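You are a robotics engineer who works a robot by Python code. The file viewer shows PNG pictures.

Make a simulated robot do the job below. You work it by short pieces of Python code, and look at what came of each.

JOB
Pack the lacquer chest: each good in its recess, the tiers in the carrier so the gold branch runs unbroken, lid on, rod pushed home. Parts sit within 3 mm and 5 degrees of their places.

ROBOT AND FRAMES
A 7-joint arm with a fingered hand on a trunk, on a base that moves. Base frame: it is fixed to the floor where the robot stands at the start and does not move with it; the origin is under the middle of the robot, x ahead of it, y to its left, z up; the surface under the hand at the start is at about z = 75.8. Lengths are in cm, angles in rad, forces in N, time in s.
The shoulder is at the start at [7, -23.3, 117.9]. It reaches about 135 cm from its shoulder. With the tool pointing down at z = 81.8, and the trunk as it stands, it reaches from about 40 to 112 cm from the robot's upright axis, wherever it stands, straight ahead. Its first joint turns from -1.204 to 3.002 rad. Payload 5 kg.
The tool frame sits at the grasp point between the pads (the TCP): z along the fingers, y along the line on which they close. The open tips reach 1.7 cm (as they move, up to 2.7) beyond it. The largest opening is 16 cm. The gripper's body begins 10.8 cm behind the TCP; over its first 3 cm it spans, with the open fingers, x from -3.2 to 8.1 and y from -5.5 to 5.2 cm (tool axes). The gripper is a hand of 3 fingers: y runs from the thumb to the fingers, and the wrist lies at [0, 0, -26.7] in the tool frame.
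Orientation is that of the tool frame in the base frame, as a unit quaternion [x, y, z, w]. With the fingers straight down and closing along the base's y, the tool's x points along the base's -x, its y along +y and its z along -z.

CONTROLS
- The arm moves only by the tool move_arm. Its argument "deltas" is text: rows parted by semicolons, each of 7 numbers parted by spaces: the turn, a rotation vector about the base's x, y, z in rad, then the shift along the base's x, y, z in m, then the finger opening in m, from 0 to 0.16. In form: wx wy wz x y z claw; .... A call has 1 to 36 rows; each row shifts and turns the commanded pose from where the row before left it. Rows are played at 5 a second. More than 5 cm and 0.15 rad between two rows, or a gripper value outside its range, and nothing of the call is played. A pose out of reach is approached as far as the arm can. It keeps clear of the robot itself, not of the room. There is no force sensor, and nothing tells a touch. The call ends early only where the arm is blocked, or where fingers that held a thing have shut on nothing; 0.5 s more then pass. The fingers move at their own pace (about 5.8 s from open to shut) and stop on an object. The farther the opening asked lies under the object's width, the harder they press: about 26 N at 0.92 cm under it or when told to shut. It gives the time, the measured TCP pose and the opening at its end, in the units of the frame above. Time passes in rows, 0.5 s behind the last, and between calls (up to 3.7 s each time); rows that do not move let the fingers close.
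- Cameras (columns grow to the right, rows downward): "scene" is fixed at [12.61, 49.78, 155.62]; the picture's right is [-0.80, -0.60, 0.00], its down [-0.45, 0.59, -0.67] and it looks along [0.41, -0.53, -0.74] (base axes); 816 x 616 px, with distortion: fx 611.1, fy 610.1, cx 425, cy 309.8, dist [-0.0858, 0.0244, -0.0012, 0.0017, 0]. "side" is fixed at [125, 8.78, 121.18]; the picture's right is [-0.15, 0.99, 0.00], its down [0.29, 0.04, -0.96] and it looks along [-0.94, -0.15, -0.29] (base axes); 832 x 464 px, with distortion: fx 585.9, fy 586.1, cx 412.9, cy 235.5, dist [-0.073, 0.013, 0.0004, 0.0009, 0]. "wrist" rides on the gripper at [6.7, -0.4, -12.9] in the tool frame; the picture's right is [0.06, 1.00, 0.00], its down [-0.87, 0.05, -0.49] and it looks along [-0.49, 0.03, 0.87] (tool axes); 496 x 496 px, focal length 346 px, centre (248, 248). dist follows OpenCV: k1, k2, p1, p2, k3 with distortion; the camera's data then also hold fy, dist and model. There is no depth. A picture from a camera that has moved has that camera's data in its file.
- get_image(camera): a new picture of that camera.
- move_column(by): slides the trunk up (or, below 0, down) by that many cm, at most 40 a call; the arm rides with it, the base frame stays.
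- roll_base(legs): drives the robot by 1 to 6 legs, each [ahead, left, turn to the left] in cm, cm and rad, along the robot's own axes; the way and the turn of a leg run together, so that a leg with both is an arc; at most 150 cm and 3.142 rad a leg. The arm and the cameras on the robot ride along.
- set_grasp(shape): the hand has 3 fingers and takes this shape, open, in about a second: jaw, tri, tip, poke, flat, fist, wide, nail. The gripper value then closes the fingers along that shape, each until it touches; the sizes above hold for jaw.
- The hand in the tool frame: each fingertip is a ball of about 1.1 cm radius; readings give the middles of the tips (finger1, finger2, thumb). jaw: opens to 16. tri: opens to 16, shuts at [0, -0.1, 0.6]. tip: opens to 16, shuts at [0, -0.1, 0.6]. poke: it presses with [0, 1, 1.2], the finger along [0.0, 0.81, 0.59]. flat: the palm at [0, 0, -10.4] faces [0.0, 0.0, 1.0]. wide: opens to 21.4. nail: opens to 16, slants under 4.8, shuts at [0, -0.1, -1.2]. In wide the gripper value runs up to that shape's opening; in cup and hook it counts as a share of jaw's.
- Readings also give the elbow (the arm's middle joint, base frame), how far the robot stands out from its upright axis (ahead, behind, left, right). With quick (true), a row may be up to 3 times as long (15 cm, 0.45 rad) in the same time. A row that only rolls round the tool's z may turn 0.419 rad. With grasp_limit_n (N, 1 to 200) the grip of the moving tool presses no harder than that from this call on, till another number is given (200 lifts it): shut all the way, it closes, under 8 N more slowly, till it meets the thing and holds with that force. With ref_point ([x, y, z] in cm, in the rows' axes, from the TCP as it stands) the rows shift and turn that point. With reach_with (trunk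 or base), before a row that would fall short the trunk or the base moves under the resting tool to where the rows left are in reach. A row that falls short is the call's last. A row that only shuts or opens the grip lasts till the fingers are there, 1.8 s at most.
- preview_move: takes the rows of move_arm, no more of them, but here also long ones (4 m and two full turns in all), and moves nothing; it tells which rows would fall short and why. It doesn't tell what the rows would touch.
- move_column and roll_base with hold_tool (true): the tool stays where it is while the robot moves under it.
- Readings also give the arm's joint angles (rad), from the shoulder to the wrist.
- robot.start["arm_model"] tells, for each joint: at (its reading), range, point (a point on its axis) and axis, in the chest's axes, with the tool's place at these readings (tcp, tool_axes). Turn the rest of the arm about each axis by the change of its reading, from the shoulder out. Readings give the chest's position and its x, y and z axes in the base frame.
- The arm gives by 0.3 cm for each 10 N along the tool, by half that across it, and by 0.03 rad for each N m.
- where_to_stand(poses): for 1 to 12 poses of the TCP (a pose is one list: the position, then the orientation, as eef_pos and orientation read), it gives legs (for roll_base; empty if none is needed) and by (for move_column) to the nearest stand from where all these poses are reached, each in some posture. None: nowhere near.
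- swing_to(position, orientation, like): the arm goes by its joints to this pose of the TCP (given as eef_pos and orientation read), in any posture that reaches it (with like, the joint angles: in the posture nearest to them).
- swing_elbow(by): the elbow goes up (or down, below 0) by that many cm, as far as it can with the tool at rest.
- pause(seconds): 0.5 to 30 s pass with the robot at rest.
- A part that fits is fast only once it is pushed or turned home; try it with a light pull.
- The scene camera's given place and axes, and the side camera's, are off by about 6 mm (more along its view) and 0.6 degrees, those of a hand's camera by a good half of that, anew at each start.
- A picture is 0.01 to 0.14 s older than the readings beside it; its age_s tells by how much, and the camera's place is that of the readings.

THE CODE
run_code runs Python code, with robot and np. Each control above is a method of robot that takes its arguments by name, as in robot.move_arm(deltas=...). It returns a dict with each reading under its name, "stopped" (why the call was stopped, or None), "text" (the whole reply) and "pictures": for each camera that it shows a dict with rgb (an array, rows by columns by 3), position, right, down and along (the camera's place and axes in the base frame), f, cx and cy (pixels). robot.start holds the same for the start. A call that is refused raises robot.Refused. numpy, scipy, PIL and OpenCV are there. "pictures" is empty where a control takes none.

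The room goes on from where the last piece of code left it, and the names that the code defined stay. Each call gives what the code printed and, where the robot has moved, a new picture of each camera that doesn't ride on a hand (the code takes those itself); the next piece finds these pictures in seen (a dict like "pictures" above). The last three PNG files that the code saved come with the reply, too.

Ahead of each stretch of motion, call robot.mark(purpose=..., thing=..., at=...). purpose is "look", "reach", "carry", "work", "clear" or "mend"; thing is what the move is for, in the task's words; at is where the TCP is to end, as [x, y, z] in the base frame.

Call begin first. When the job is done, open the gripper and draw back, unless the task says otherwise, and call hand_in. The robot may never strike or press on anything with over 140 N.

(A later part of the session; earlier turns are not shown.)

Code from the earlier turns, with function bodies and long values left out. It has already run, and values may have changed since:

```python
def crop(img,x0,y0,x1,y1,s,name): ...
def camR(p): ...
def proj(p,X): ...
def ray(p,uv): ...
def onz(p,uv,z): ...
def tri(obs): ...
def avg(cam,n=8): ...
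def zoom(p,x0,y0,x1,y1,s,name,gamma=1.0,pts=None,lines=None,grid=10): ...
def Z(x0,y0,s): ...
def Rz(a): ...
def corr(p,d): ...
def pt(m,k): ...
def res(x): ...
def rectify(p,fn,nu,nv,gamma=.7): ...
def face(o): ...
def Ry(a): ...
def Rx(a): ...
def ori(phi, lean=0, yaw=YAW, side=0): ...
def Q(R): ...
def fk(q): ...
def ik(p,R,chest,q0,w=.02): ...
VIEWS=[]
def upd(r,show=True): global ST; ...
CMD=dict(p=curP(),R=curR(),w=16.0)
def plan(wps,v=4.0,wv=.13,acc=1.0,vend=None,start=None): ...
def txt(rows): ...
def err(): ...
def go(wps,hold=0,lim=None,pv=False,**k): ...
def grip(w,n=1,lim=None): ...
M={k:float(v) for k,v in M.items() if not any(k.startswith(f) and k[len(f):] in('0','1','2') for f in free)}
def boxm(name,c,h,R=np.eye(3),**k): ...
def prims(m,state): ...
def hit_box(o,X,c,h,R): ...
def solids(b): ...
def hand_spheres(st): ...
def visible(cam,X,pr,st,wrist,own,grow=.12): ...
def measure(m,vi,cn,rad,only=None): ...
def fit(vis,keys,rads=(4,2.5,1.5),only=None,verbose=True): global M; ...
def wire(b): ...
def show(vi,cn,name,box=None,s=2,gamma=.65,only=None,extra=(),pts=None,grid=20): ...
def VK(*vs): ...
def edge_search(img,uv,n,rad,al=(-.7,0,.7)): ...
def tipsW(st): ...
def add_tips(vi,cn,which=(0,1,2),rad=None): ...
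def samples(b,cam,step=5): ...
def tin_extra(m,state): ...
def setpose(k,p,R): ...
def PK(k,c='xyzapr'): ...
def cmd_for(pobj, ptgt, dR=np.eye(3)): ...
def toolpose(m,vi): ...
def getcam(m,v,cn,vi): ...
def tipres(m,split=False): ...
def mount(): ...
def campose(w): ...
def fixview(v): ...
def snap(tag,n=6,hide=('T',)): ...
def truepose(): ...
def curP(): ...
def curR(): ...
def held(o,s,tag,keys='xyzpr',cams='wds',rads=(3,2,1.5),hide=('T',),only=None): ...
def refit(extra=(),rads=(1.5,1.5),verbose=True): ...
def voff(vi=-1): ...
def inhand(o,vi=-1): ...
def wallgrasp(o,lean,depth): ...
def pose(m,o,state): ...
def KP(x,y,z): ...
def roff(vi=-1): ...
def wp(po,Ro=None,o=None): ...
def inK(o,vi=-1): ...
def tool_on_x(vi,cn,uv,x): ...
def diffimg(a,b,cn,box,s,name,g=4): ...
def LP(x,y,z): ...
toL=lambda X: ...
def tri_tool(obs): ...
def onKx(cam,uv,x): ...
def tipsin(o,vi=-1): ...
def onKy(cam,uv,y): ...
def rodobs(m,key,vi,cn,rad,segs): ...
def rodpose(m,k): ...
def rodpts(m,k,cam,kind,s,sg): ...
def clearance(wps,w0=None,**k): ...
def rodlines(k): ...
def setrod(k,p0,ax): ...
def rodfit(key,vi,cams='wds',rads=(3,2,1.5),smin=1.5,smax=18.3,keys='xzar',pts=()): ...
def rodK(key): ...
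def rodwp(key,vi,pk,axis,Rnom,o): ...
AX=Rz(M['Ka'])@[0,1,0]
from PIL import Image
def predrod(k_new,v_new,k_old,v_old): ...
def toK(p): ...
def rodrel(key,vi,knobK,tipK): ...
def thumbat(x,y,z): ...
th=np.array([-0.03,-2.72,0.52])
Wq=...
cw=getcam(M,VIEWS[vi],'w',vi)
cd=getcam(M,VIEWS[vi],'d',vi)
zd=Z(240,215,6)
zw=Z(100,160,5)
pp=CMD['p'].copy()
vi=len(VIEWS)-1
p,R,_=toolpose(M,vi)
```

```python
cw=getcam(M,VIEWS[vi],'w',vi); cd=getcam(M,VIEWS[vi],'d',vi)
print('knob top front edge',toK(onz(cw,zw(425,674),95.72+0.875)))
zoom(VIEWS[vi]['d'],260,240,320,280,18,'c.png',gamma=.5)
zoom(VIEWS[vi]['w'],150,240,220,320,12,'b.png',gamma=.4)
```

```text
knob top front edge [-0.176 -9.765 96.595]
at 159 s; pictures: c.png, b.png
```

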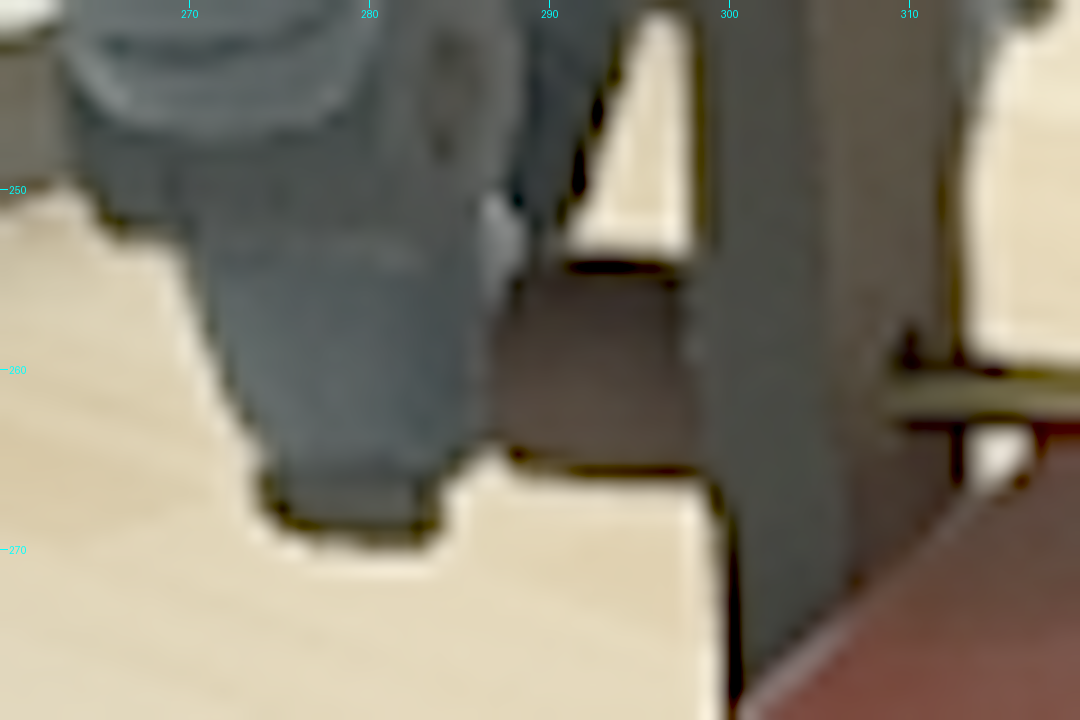

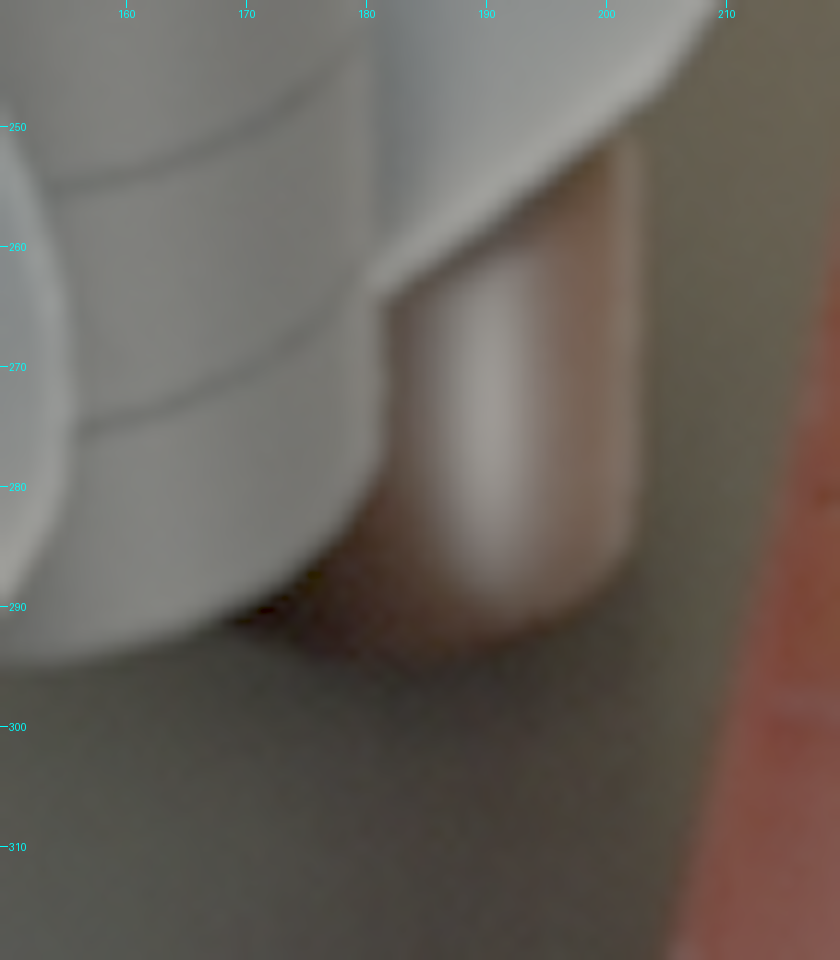

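```python
pp=CMD['p'].copy()
r=go([(pp+AX*0.25,None)],v=.12,acc=.12,vend=.1)
v=snap('rod_home2'); vi=len(VIEWS)-1
fit([(vi,'w')],VK(vi),rads=(3,2,1.5))
p,R,_=toolpose(M,vi)
print('TCP K',toK(p),'thumb',toK(p+R@th),'cmd K',toK(CMD['p']))
zoom(VIEWS[vi]['d'],260,240,320,280,18,'c.png',gamma=.5)
zoom(VIEWS[vi]['w'],150,240,220,320,12,'b.png',gamma=.4)
diffimg(vi-1,vi,'d',(240,160,480,440),4,'a.png',3)
```

```text
stopped None | t 159.7 pos [53.94, -18.83, 96.06] q [-0.688, 0.725, -0.009, 0.029] w 3.16 tips [[1.51, 2.63, 0.53], [-1.54, 2.53, 0.65], [-0.02, -2.55, 0.45]] 
  J [1.922, 0.642, -2.089, 1.927, -1.152, 0.112, -0.269] elbow [31.87, -54.33, 147.08] chest [-19.29, -0.59, 132.75]
  meas-cmd [-0.012 -0.269  0.06 ] rot mrad [-0.033 -0.956 -1.703]
view 57 true-cmd [-0.012 -0.269  0.06 ] [-0.033 -0.956 -1.703]
[(57, 'w', 128, 0.33)]

TCP K [ -2.799 -12.709  96.133] thumb [ -0.056 -12.653  95.755] cmd K [ -2.69  -12.621  95.967]
at 160 s; pictures: scene, side, c.png, b.png, a.png
```

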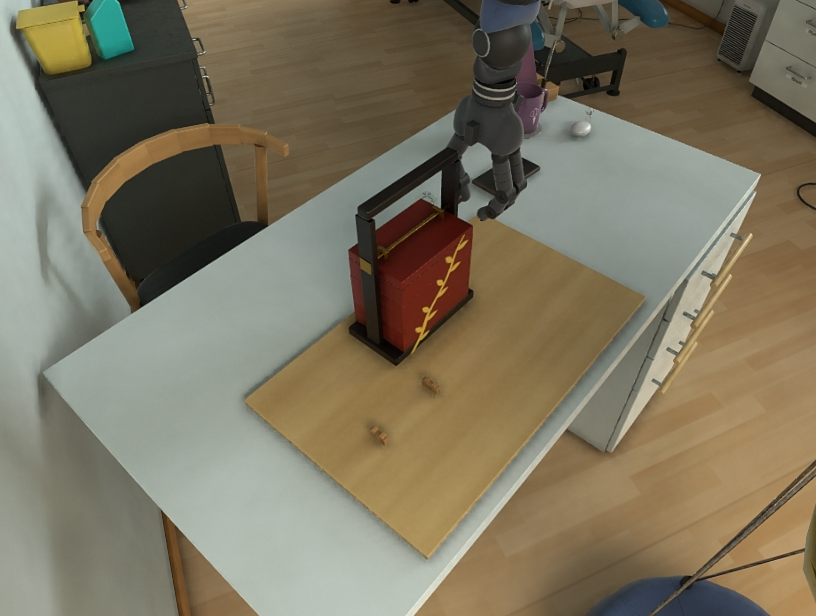

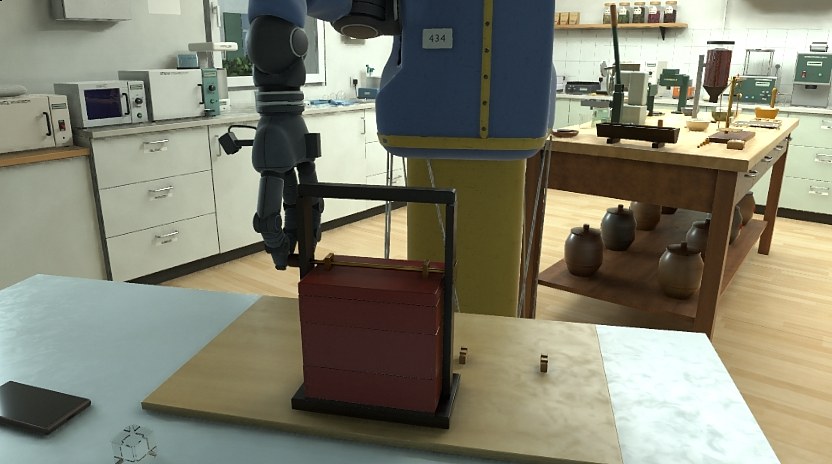

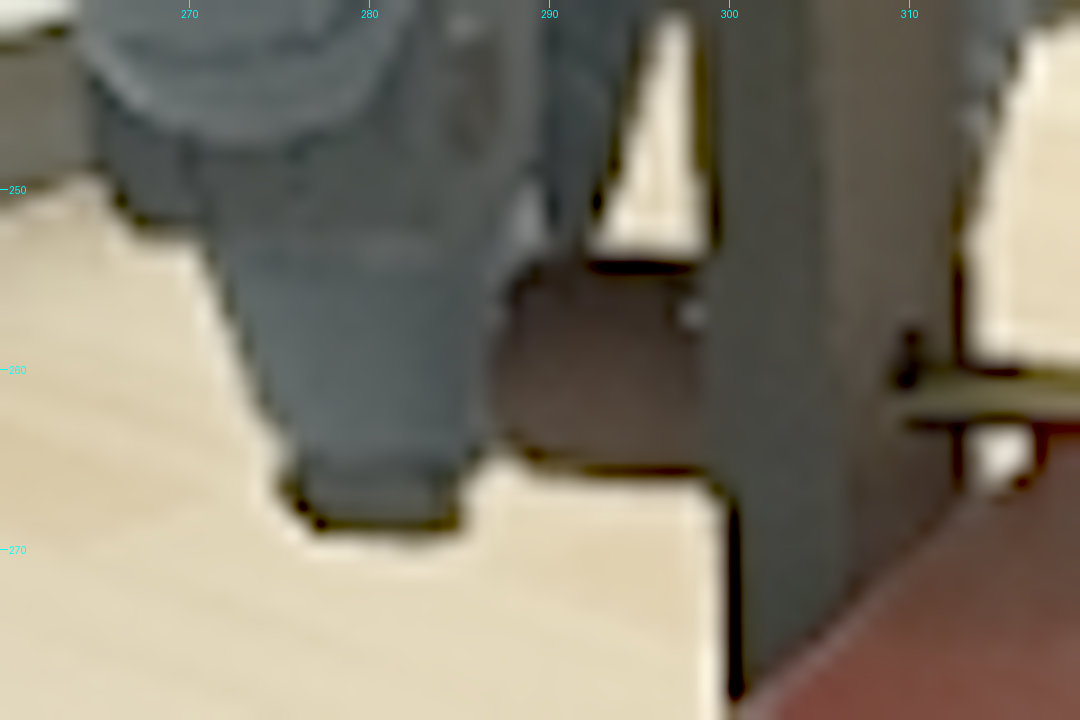

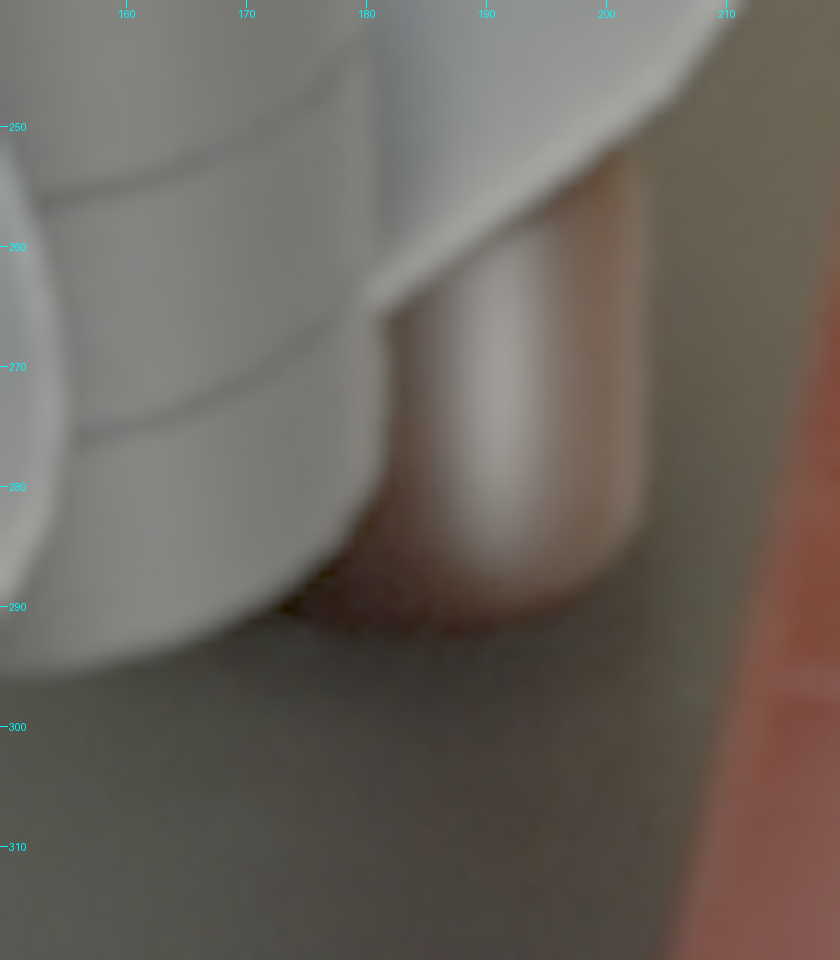

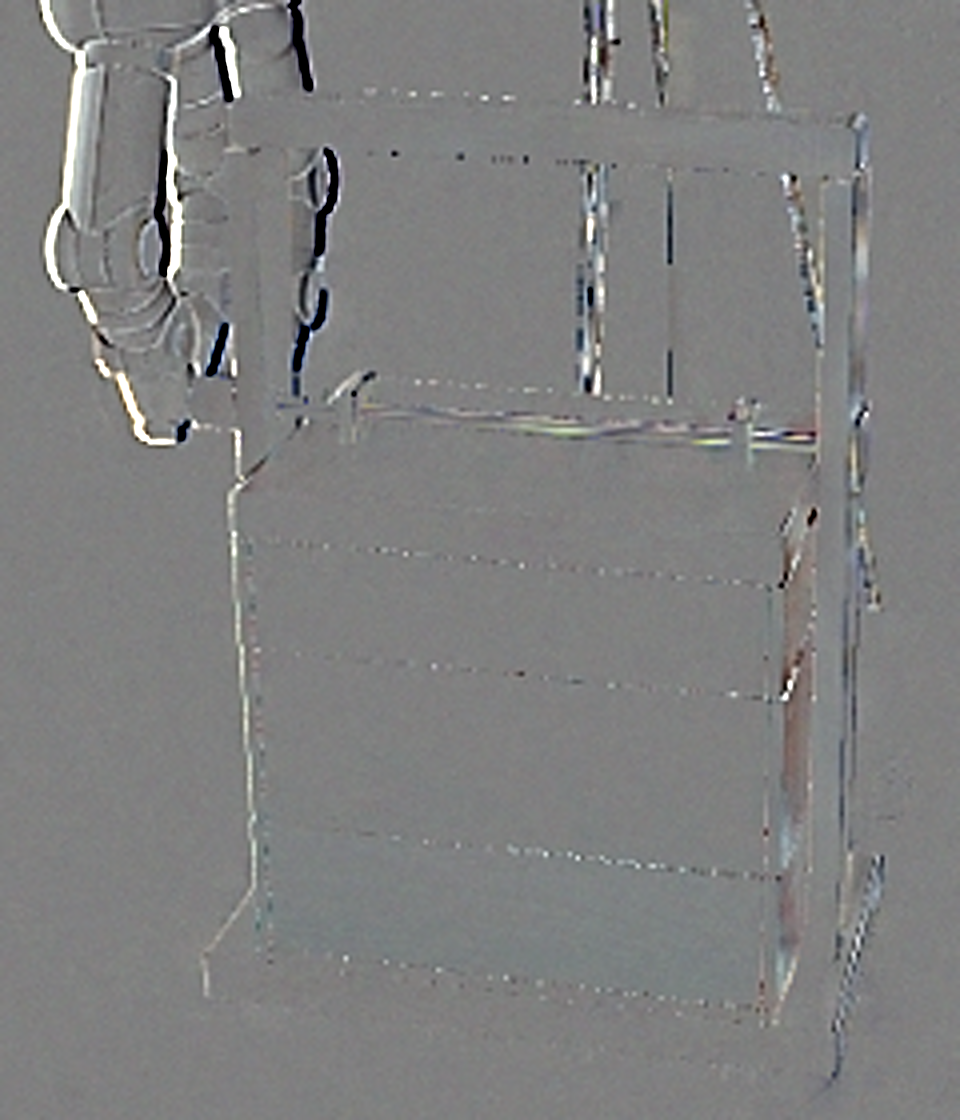

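```python
pp=CMD['p'].copy()
pE=KP(-7,-22,108)
robot.mark(purpose='clear',thing='lacquer chest',at=[float(x) for x in pE])
r=go([(pp-AX*2.5,None,3.0),(KP(-4,-19,100),None,7.0),(pE,None,12.0)],v=1.8,acc=.4,vend=.4)
v=snap('final'); vi=len(VIEWS)-1
fit([(vi,'w')],VK(vi),rads=(4,2.5,1.5))
Image.fromarray(VIEWS[vi]['w']['rgb']).resize((992,992),Image.LANCZOS).save('w.png')
zoom(VIEWS[vi]['d'],260,170,480,440,4,'c.png',gamma=.6)
zoom(VIEWS[vi]['s'],330,135,500,375,5,'a.png',gamma=.6)
```

```text
stopped None | t 163.3 pos [49.2, -27.72, 108.36] q [-0.689, 0.724, -0.009, 0.03] w 11.93 tips [[1.52, 7.01, 0.71], [-1.49, 6.99, 0.67], [-0.05, -7.21, 0.52]] 
  J [2.129, 0.833, -2.073, 2.053, -1.288, 0.246, -0.349] elbow [22.37, -62.67, 152.85] chest [-19.49, -0.6, 132.97]
  meas-cmd [ 0.114 -0.126  0.256] rot mrad [1.235 0.004 2.012]
view 58 true-cmd [ 0.114 -0.126  0.256] [1.235 0.004 2.012]
[(58, 'w', 219, 0.59)]
at 163 s; pictures: scene, side, w.png, c.png, a.png
```

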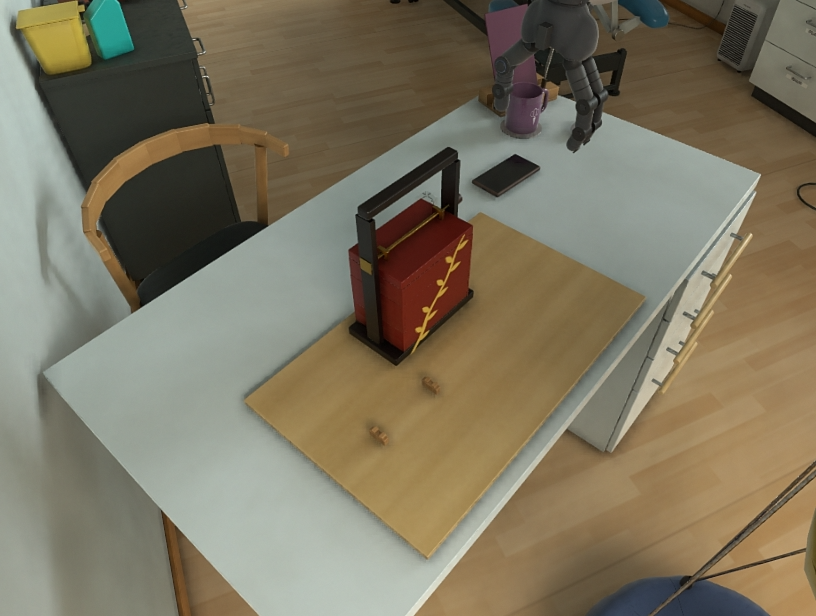

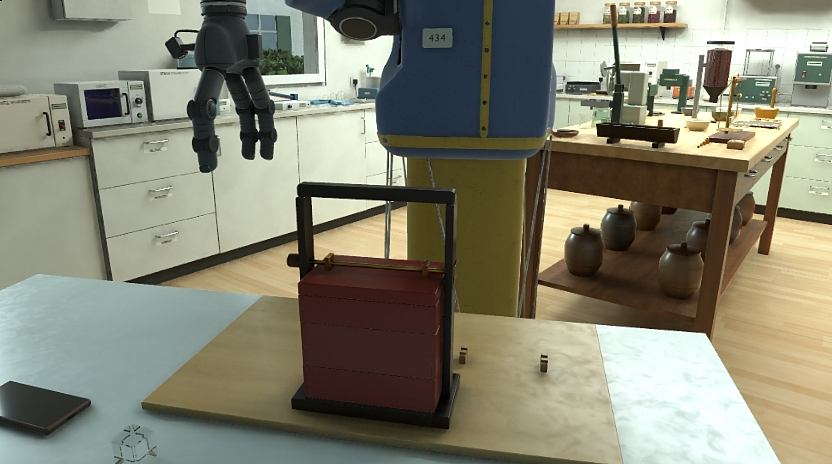

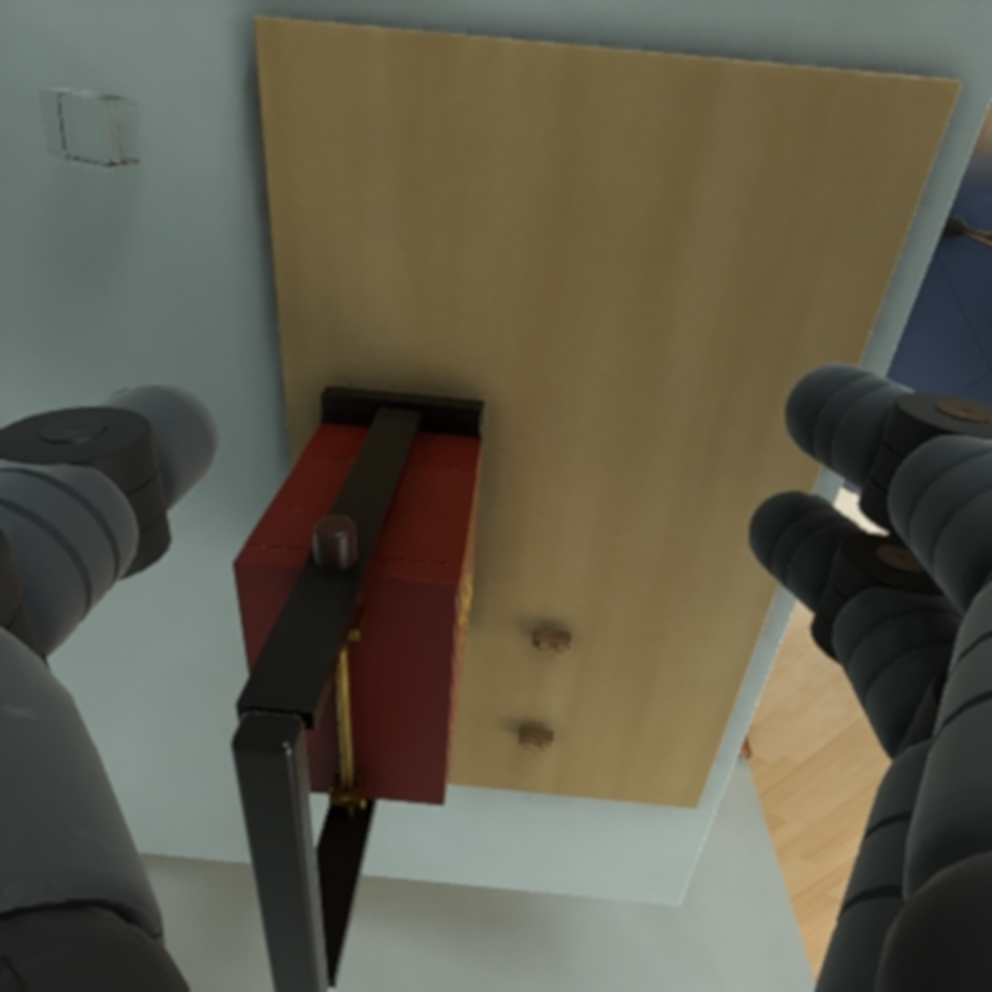

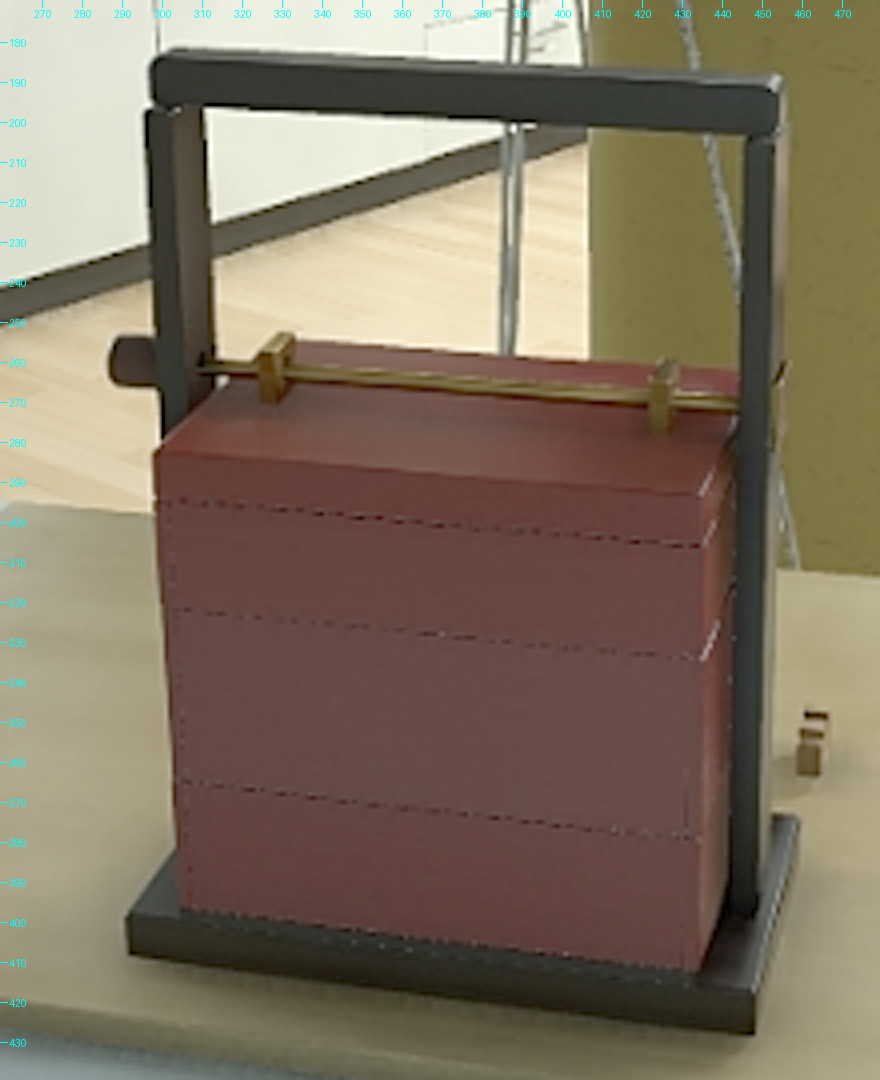

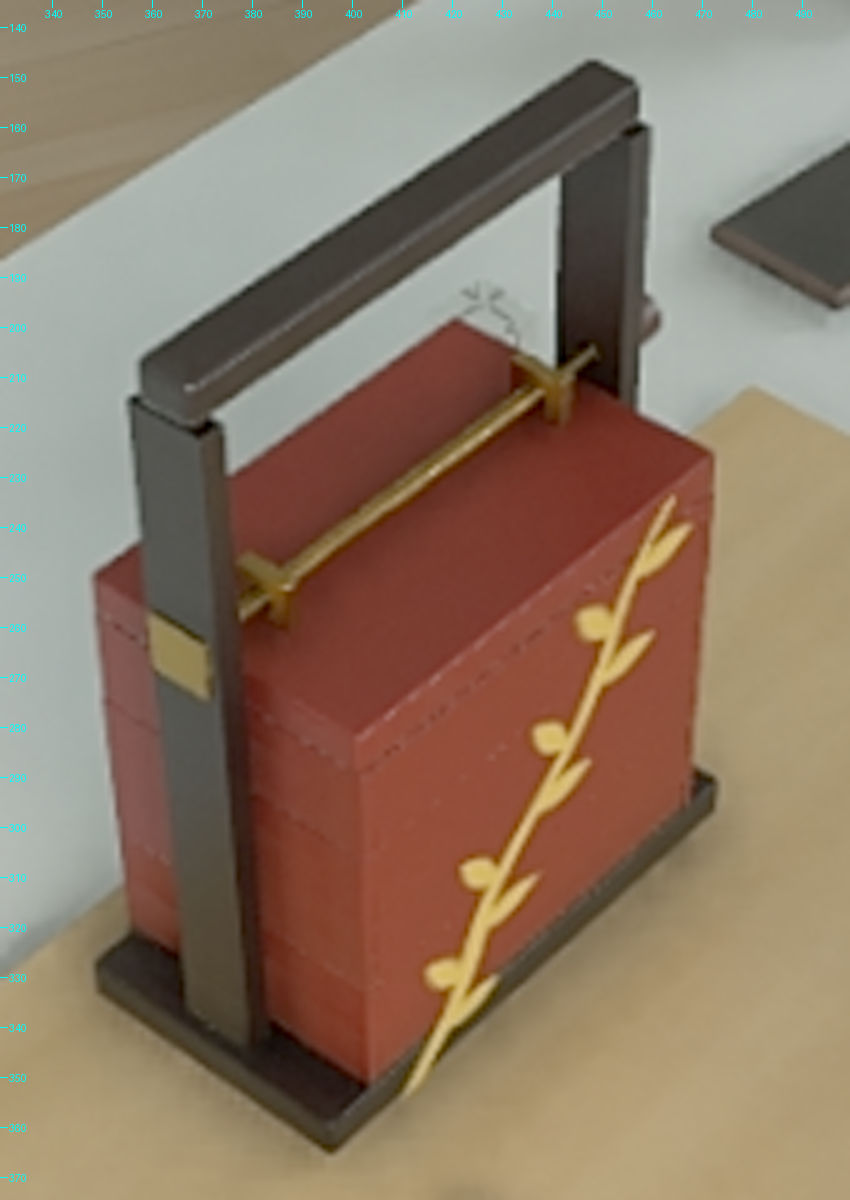

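```python
zoom(VIEWS[vi]['d'],260,240,320,280,18,'c.png',gamma=.5)
a=robot.start['pictures']['scene']['rgb'].astype(float); b=VIEWS[vi]['raw']['s']['rgb'].astype(float) if isinstance(VIEWS[vi]['raw'],dict) and 's' in VIEWS[vi]['raw'] else seen['scene']['rgb'].astype(float)
Image.fromarray(np.clip(np.hstack([a,128+(b-a)*2]),0,255).astype(np.uint8)).save('a.png')
diffimg(53,vi,'d',(240,160,480,440),4,'b.png',3)
```

```text
at 163 s; pictures: c.png, a.png, b.png
```

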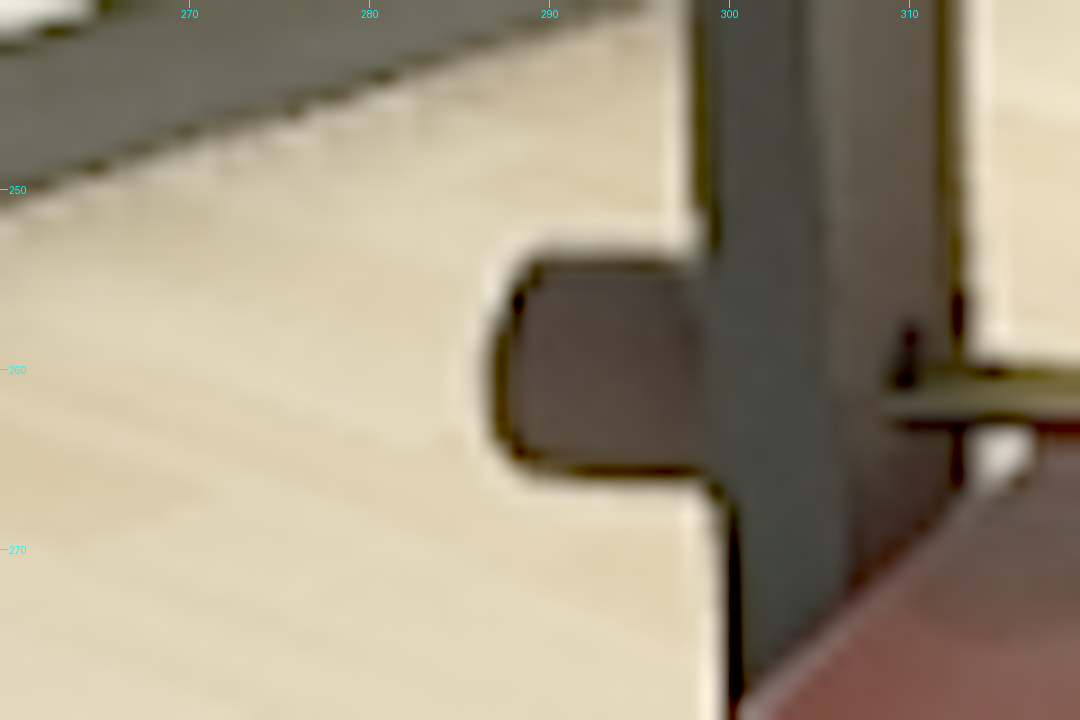

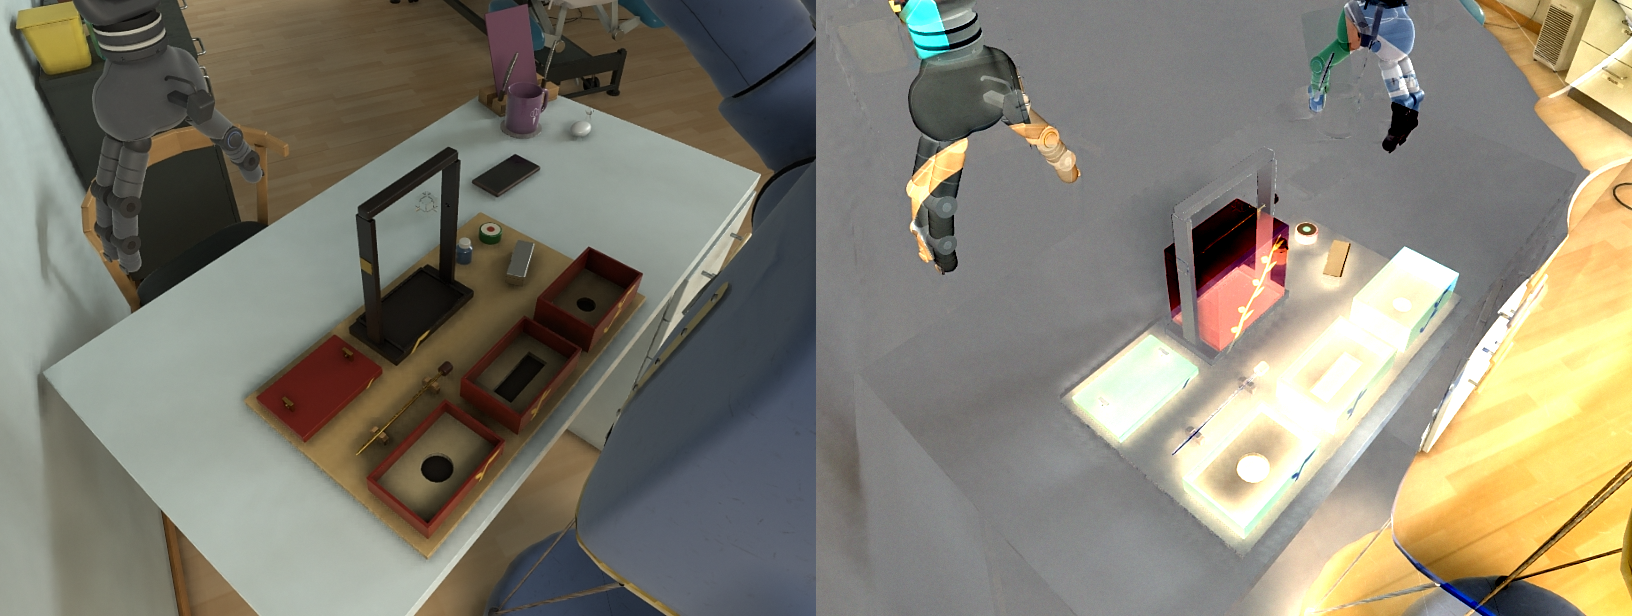

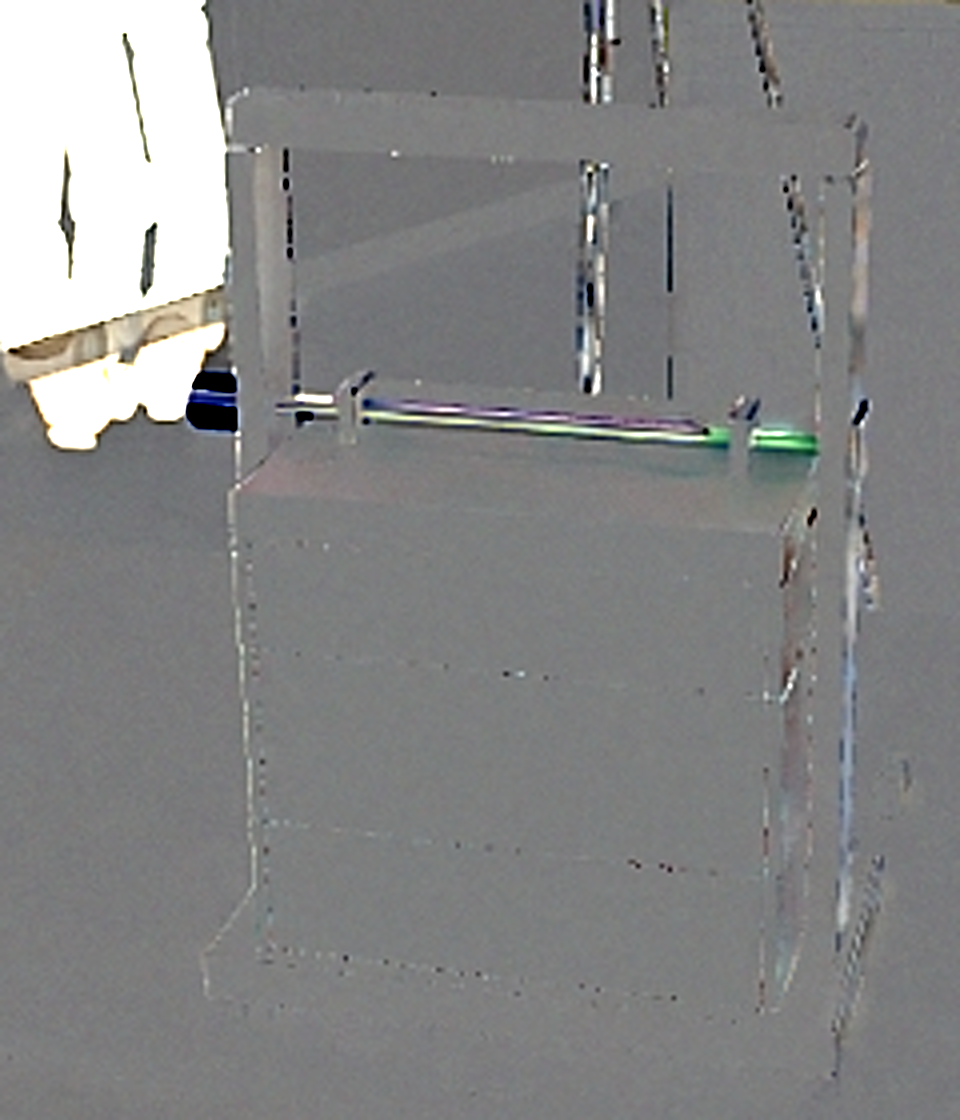

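Request:
hand_in()

```text
Handed in.
```

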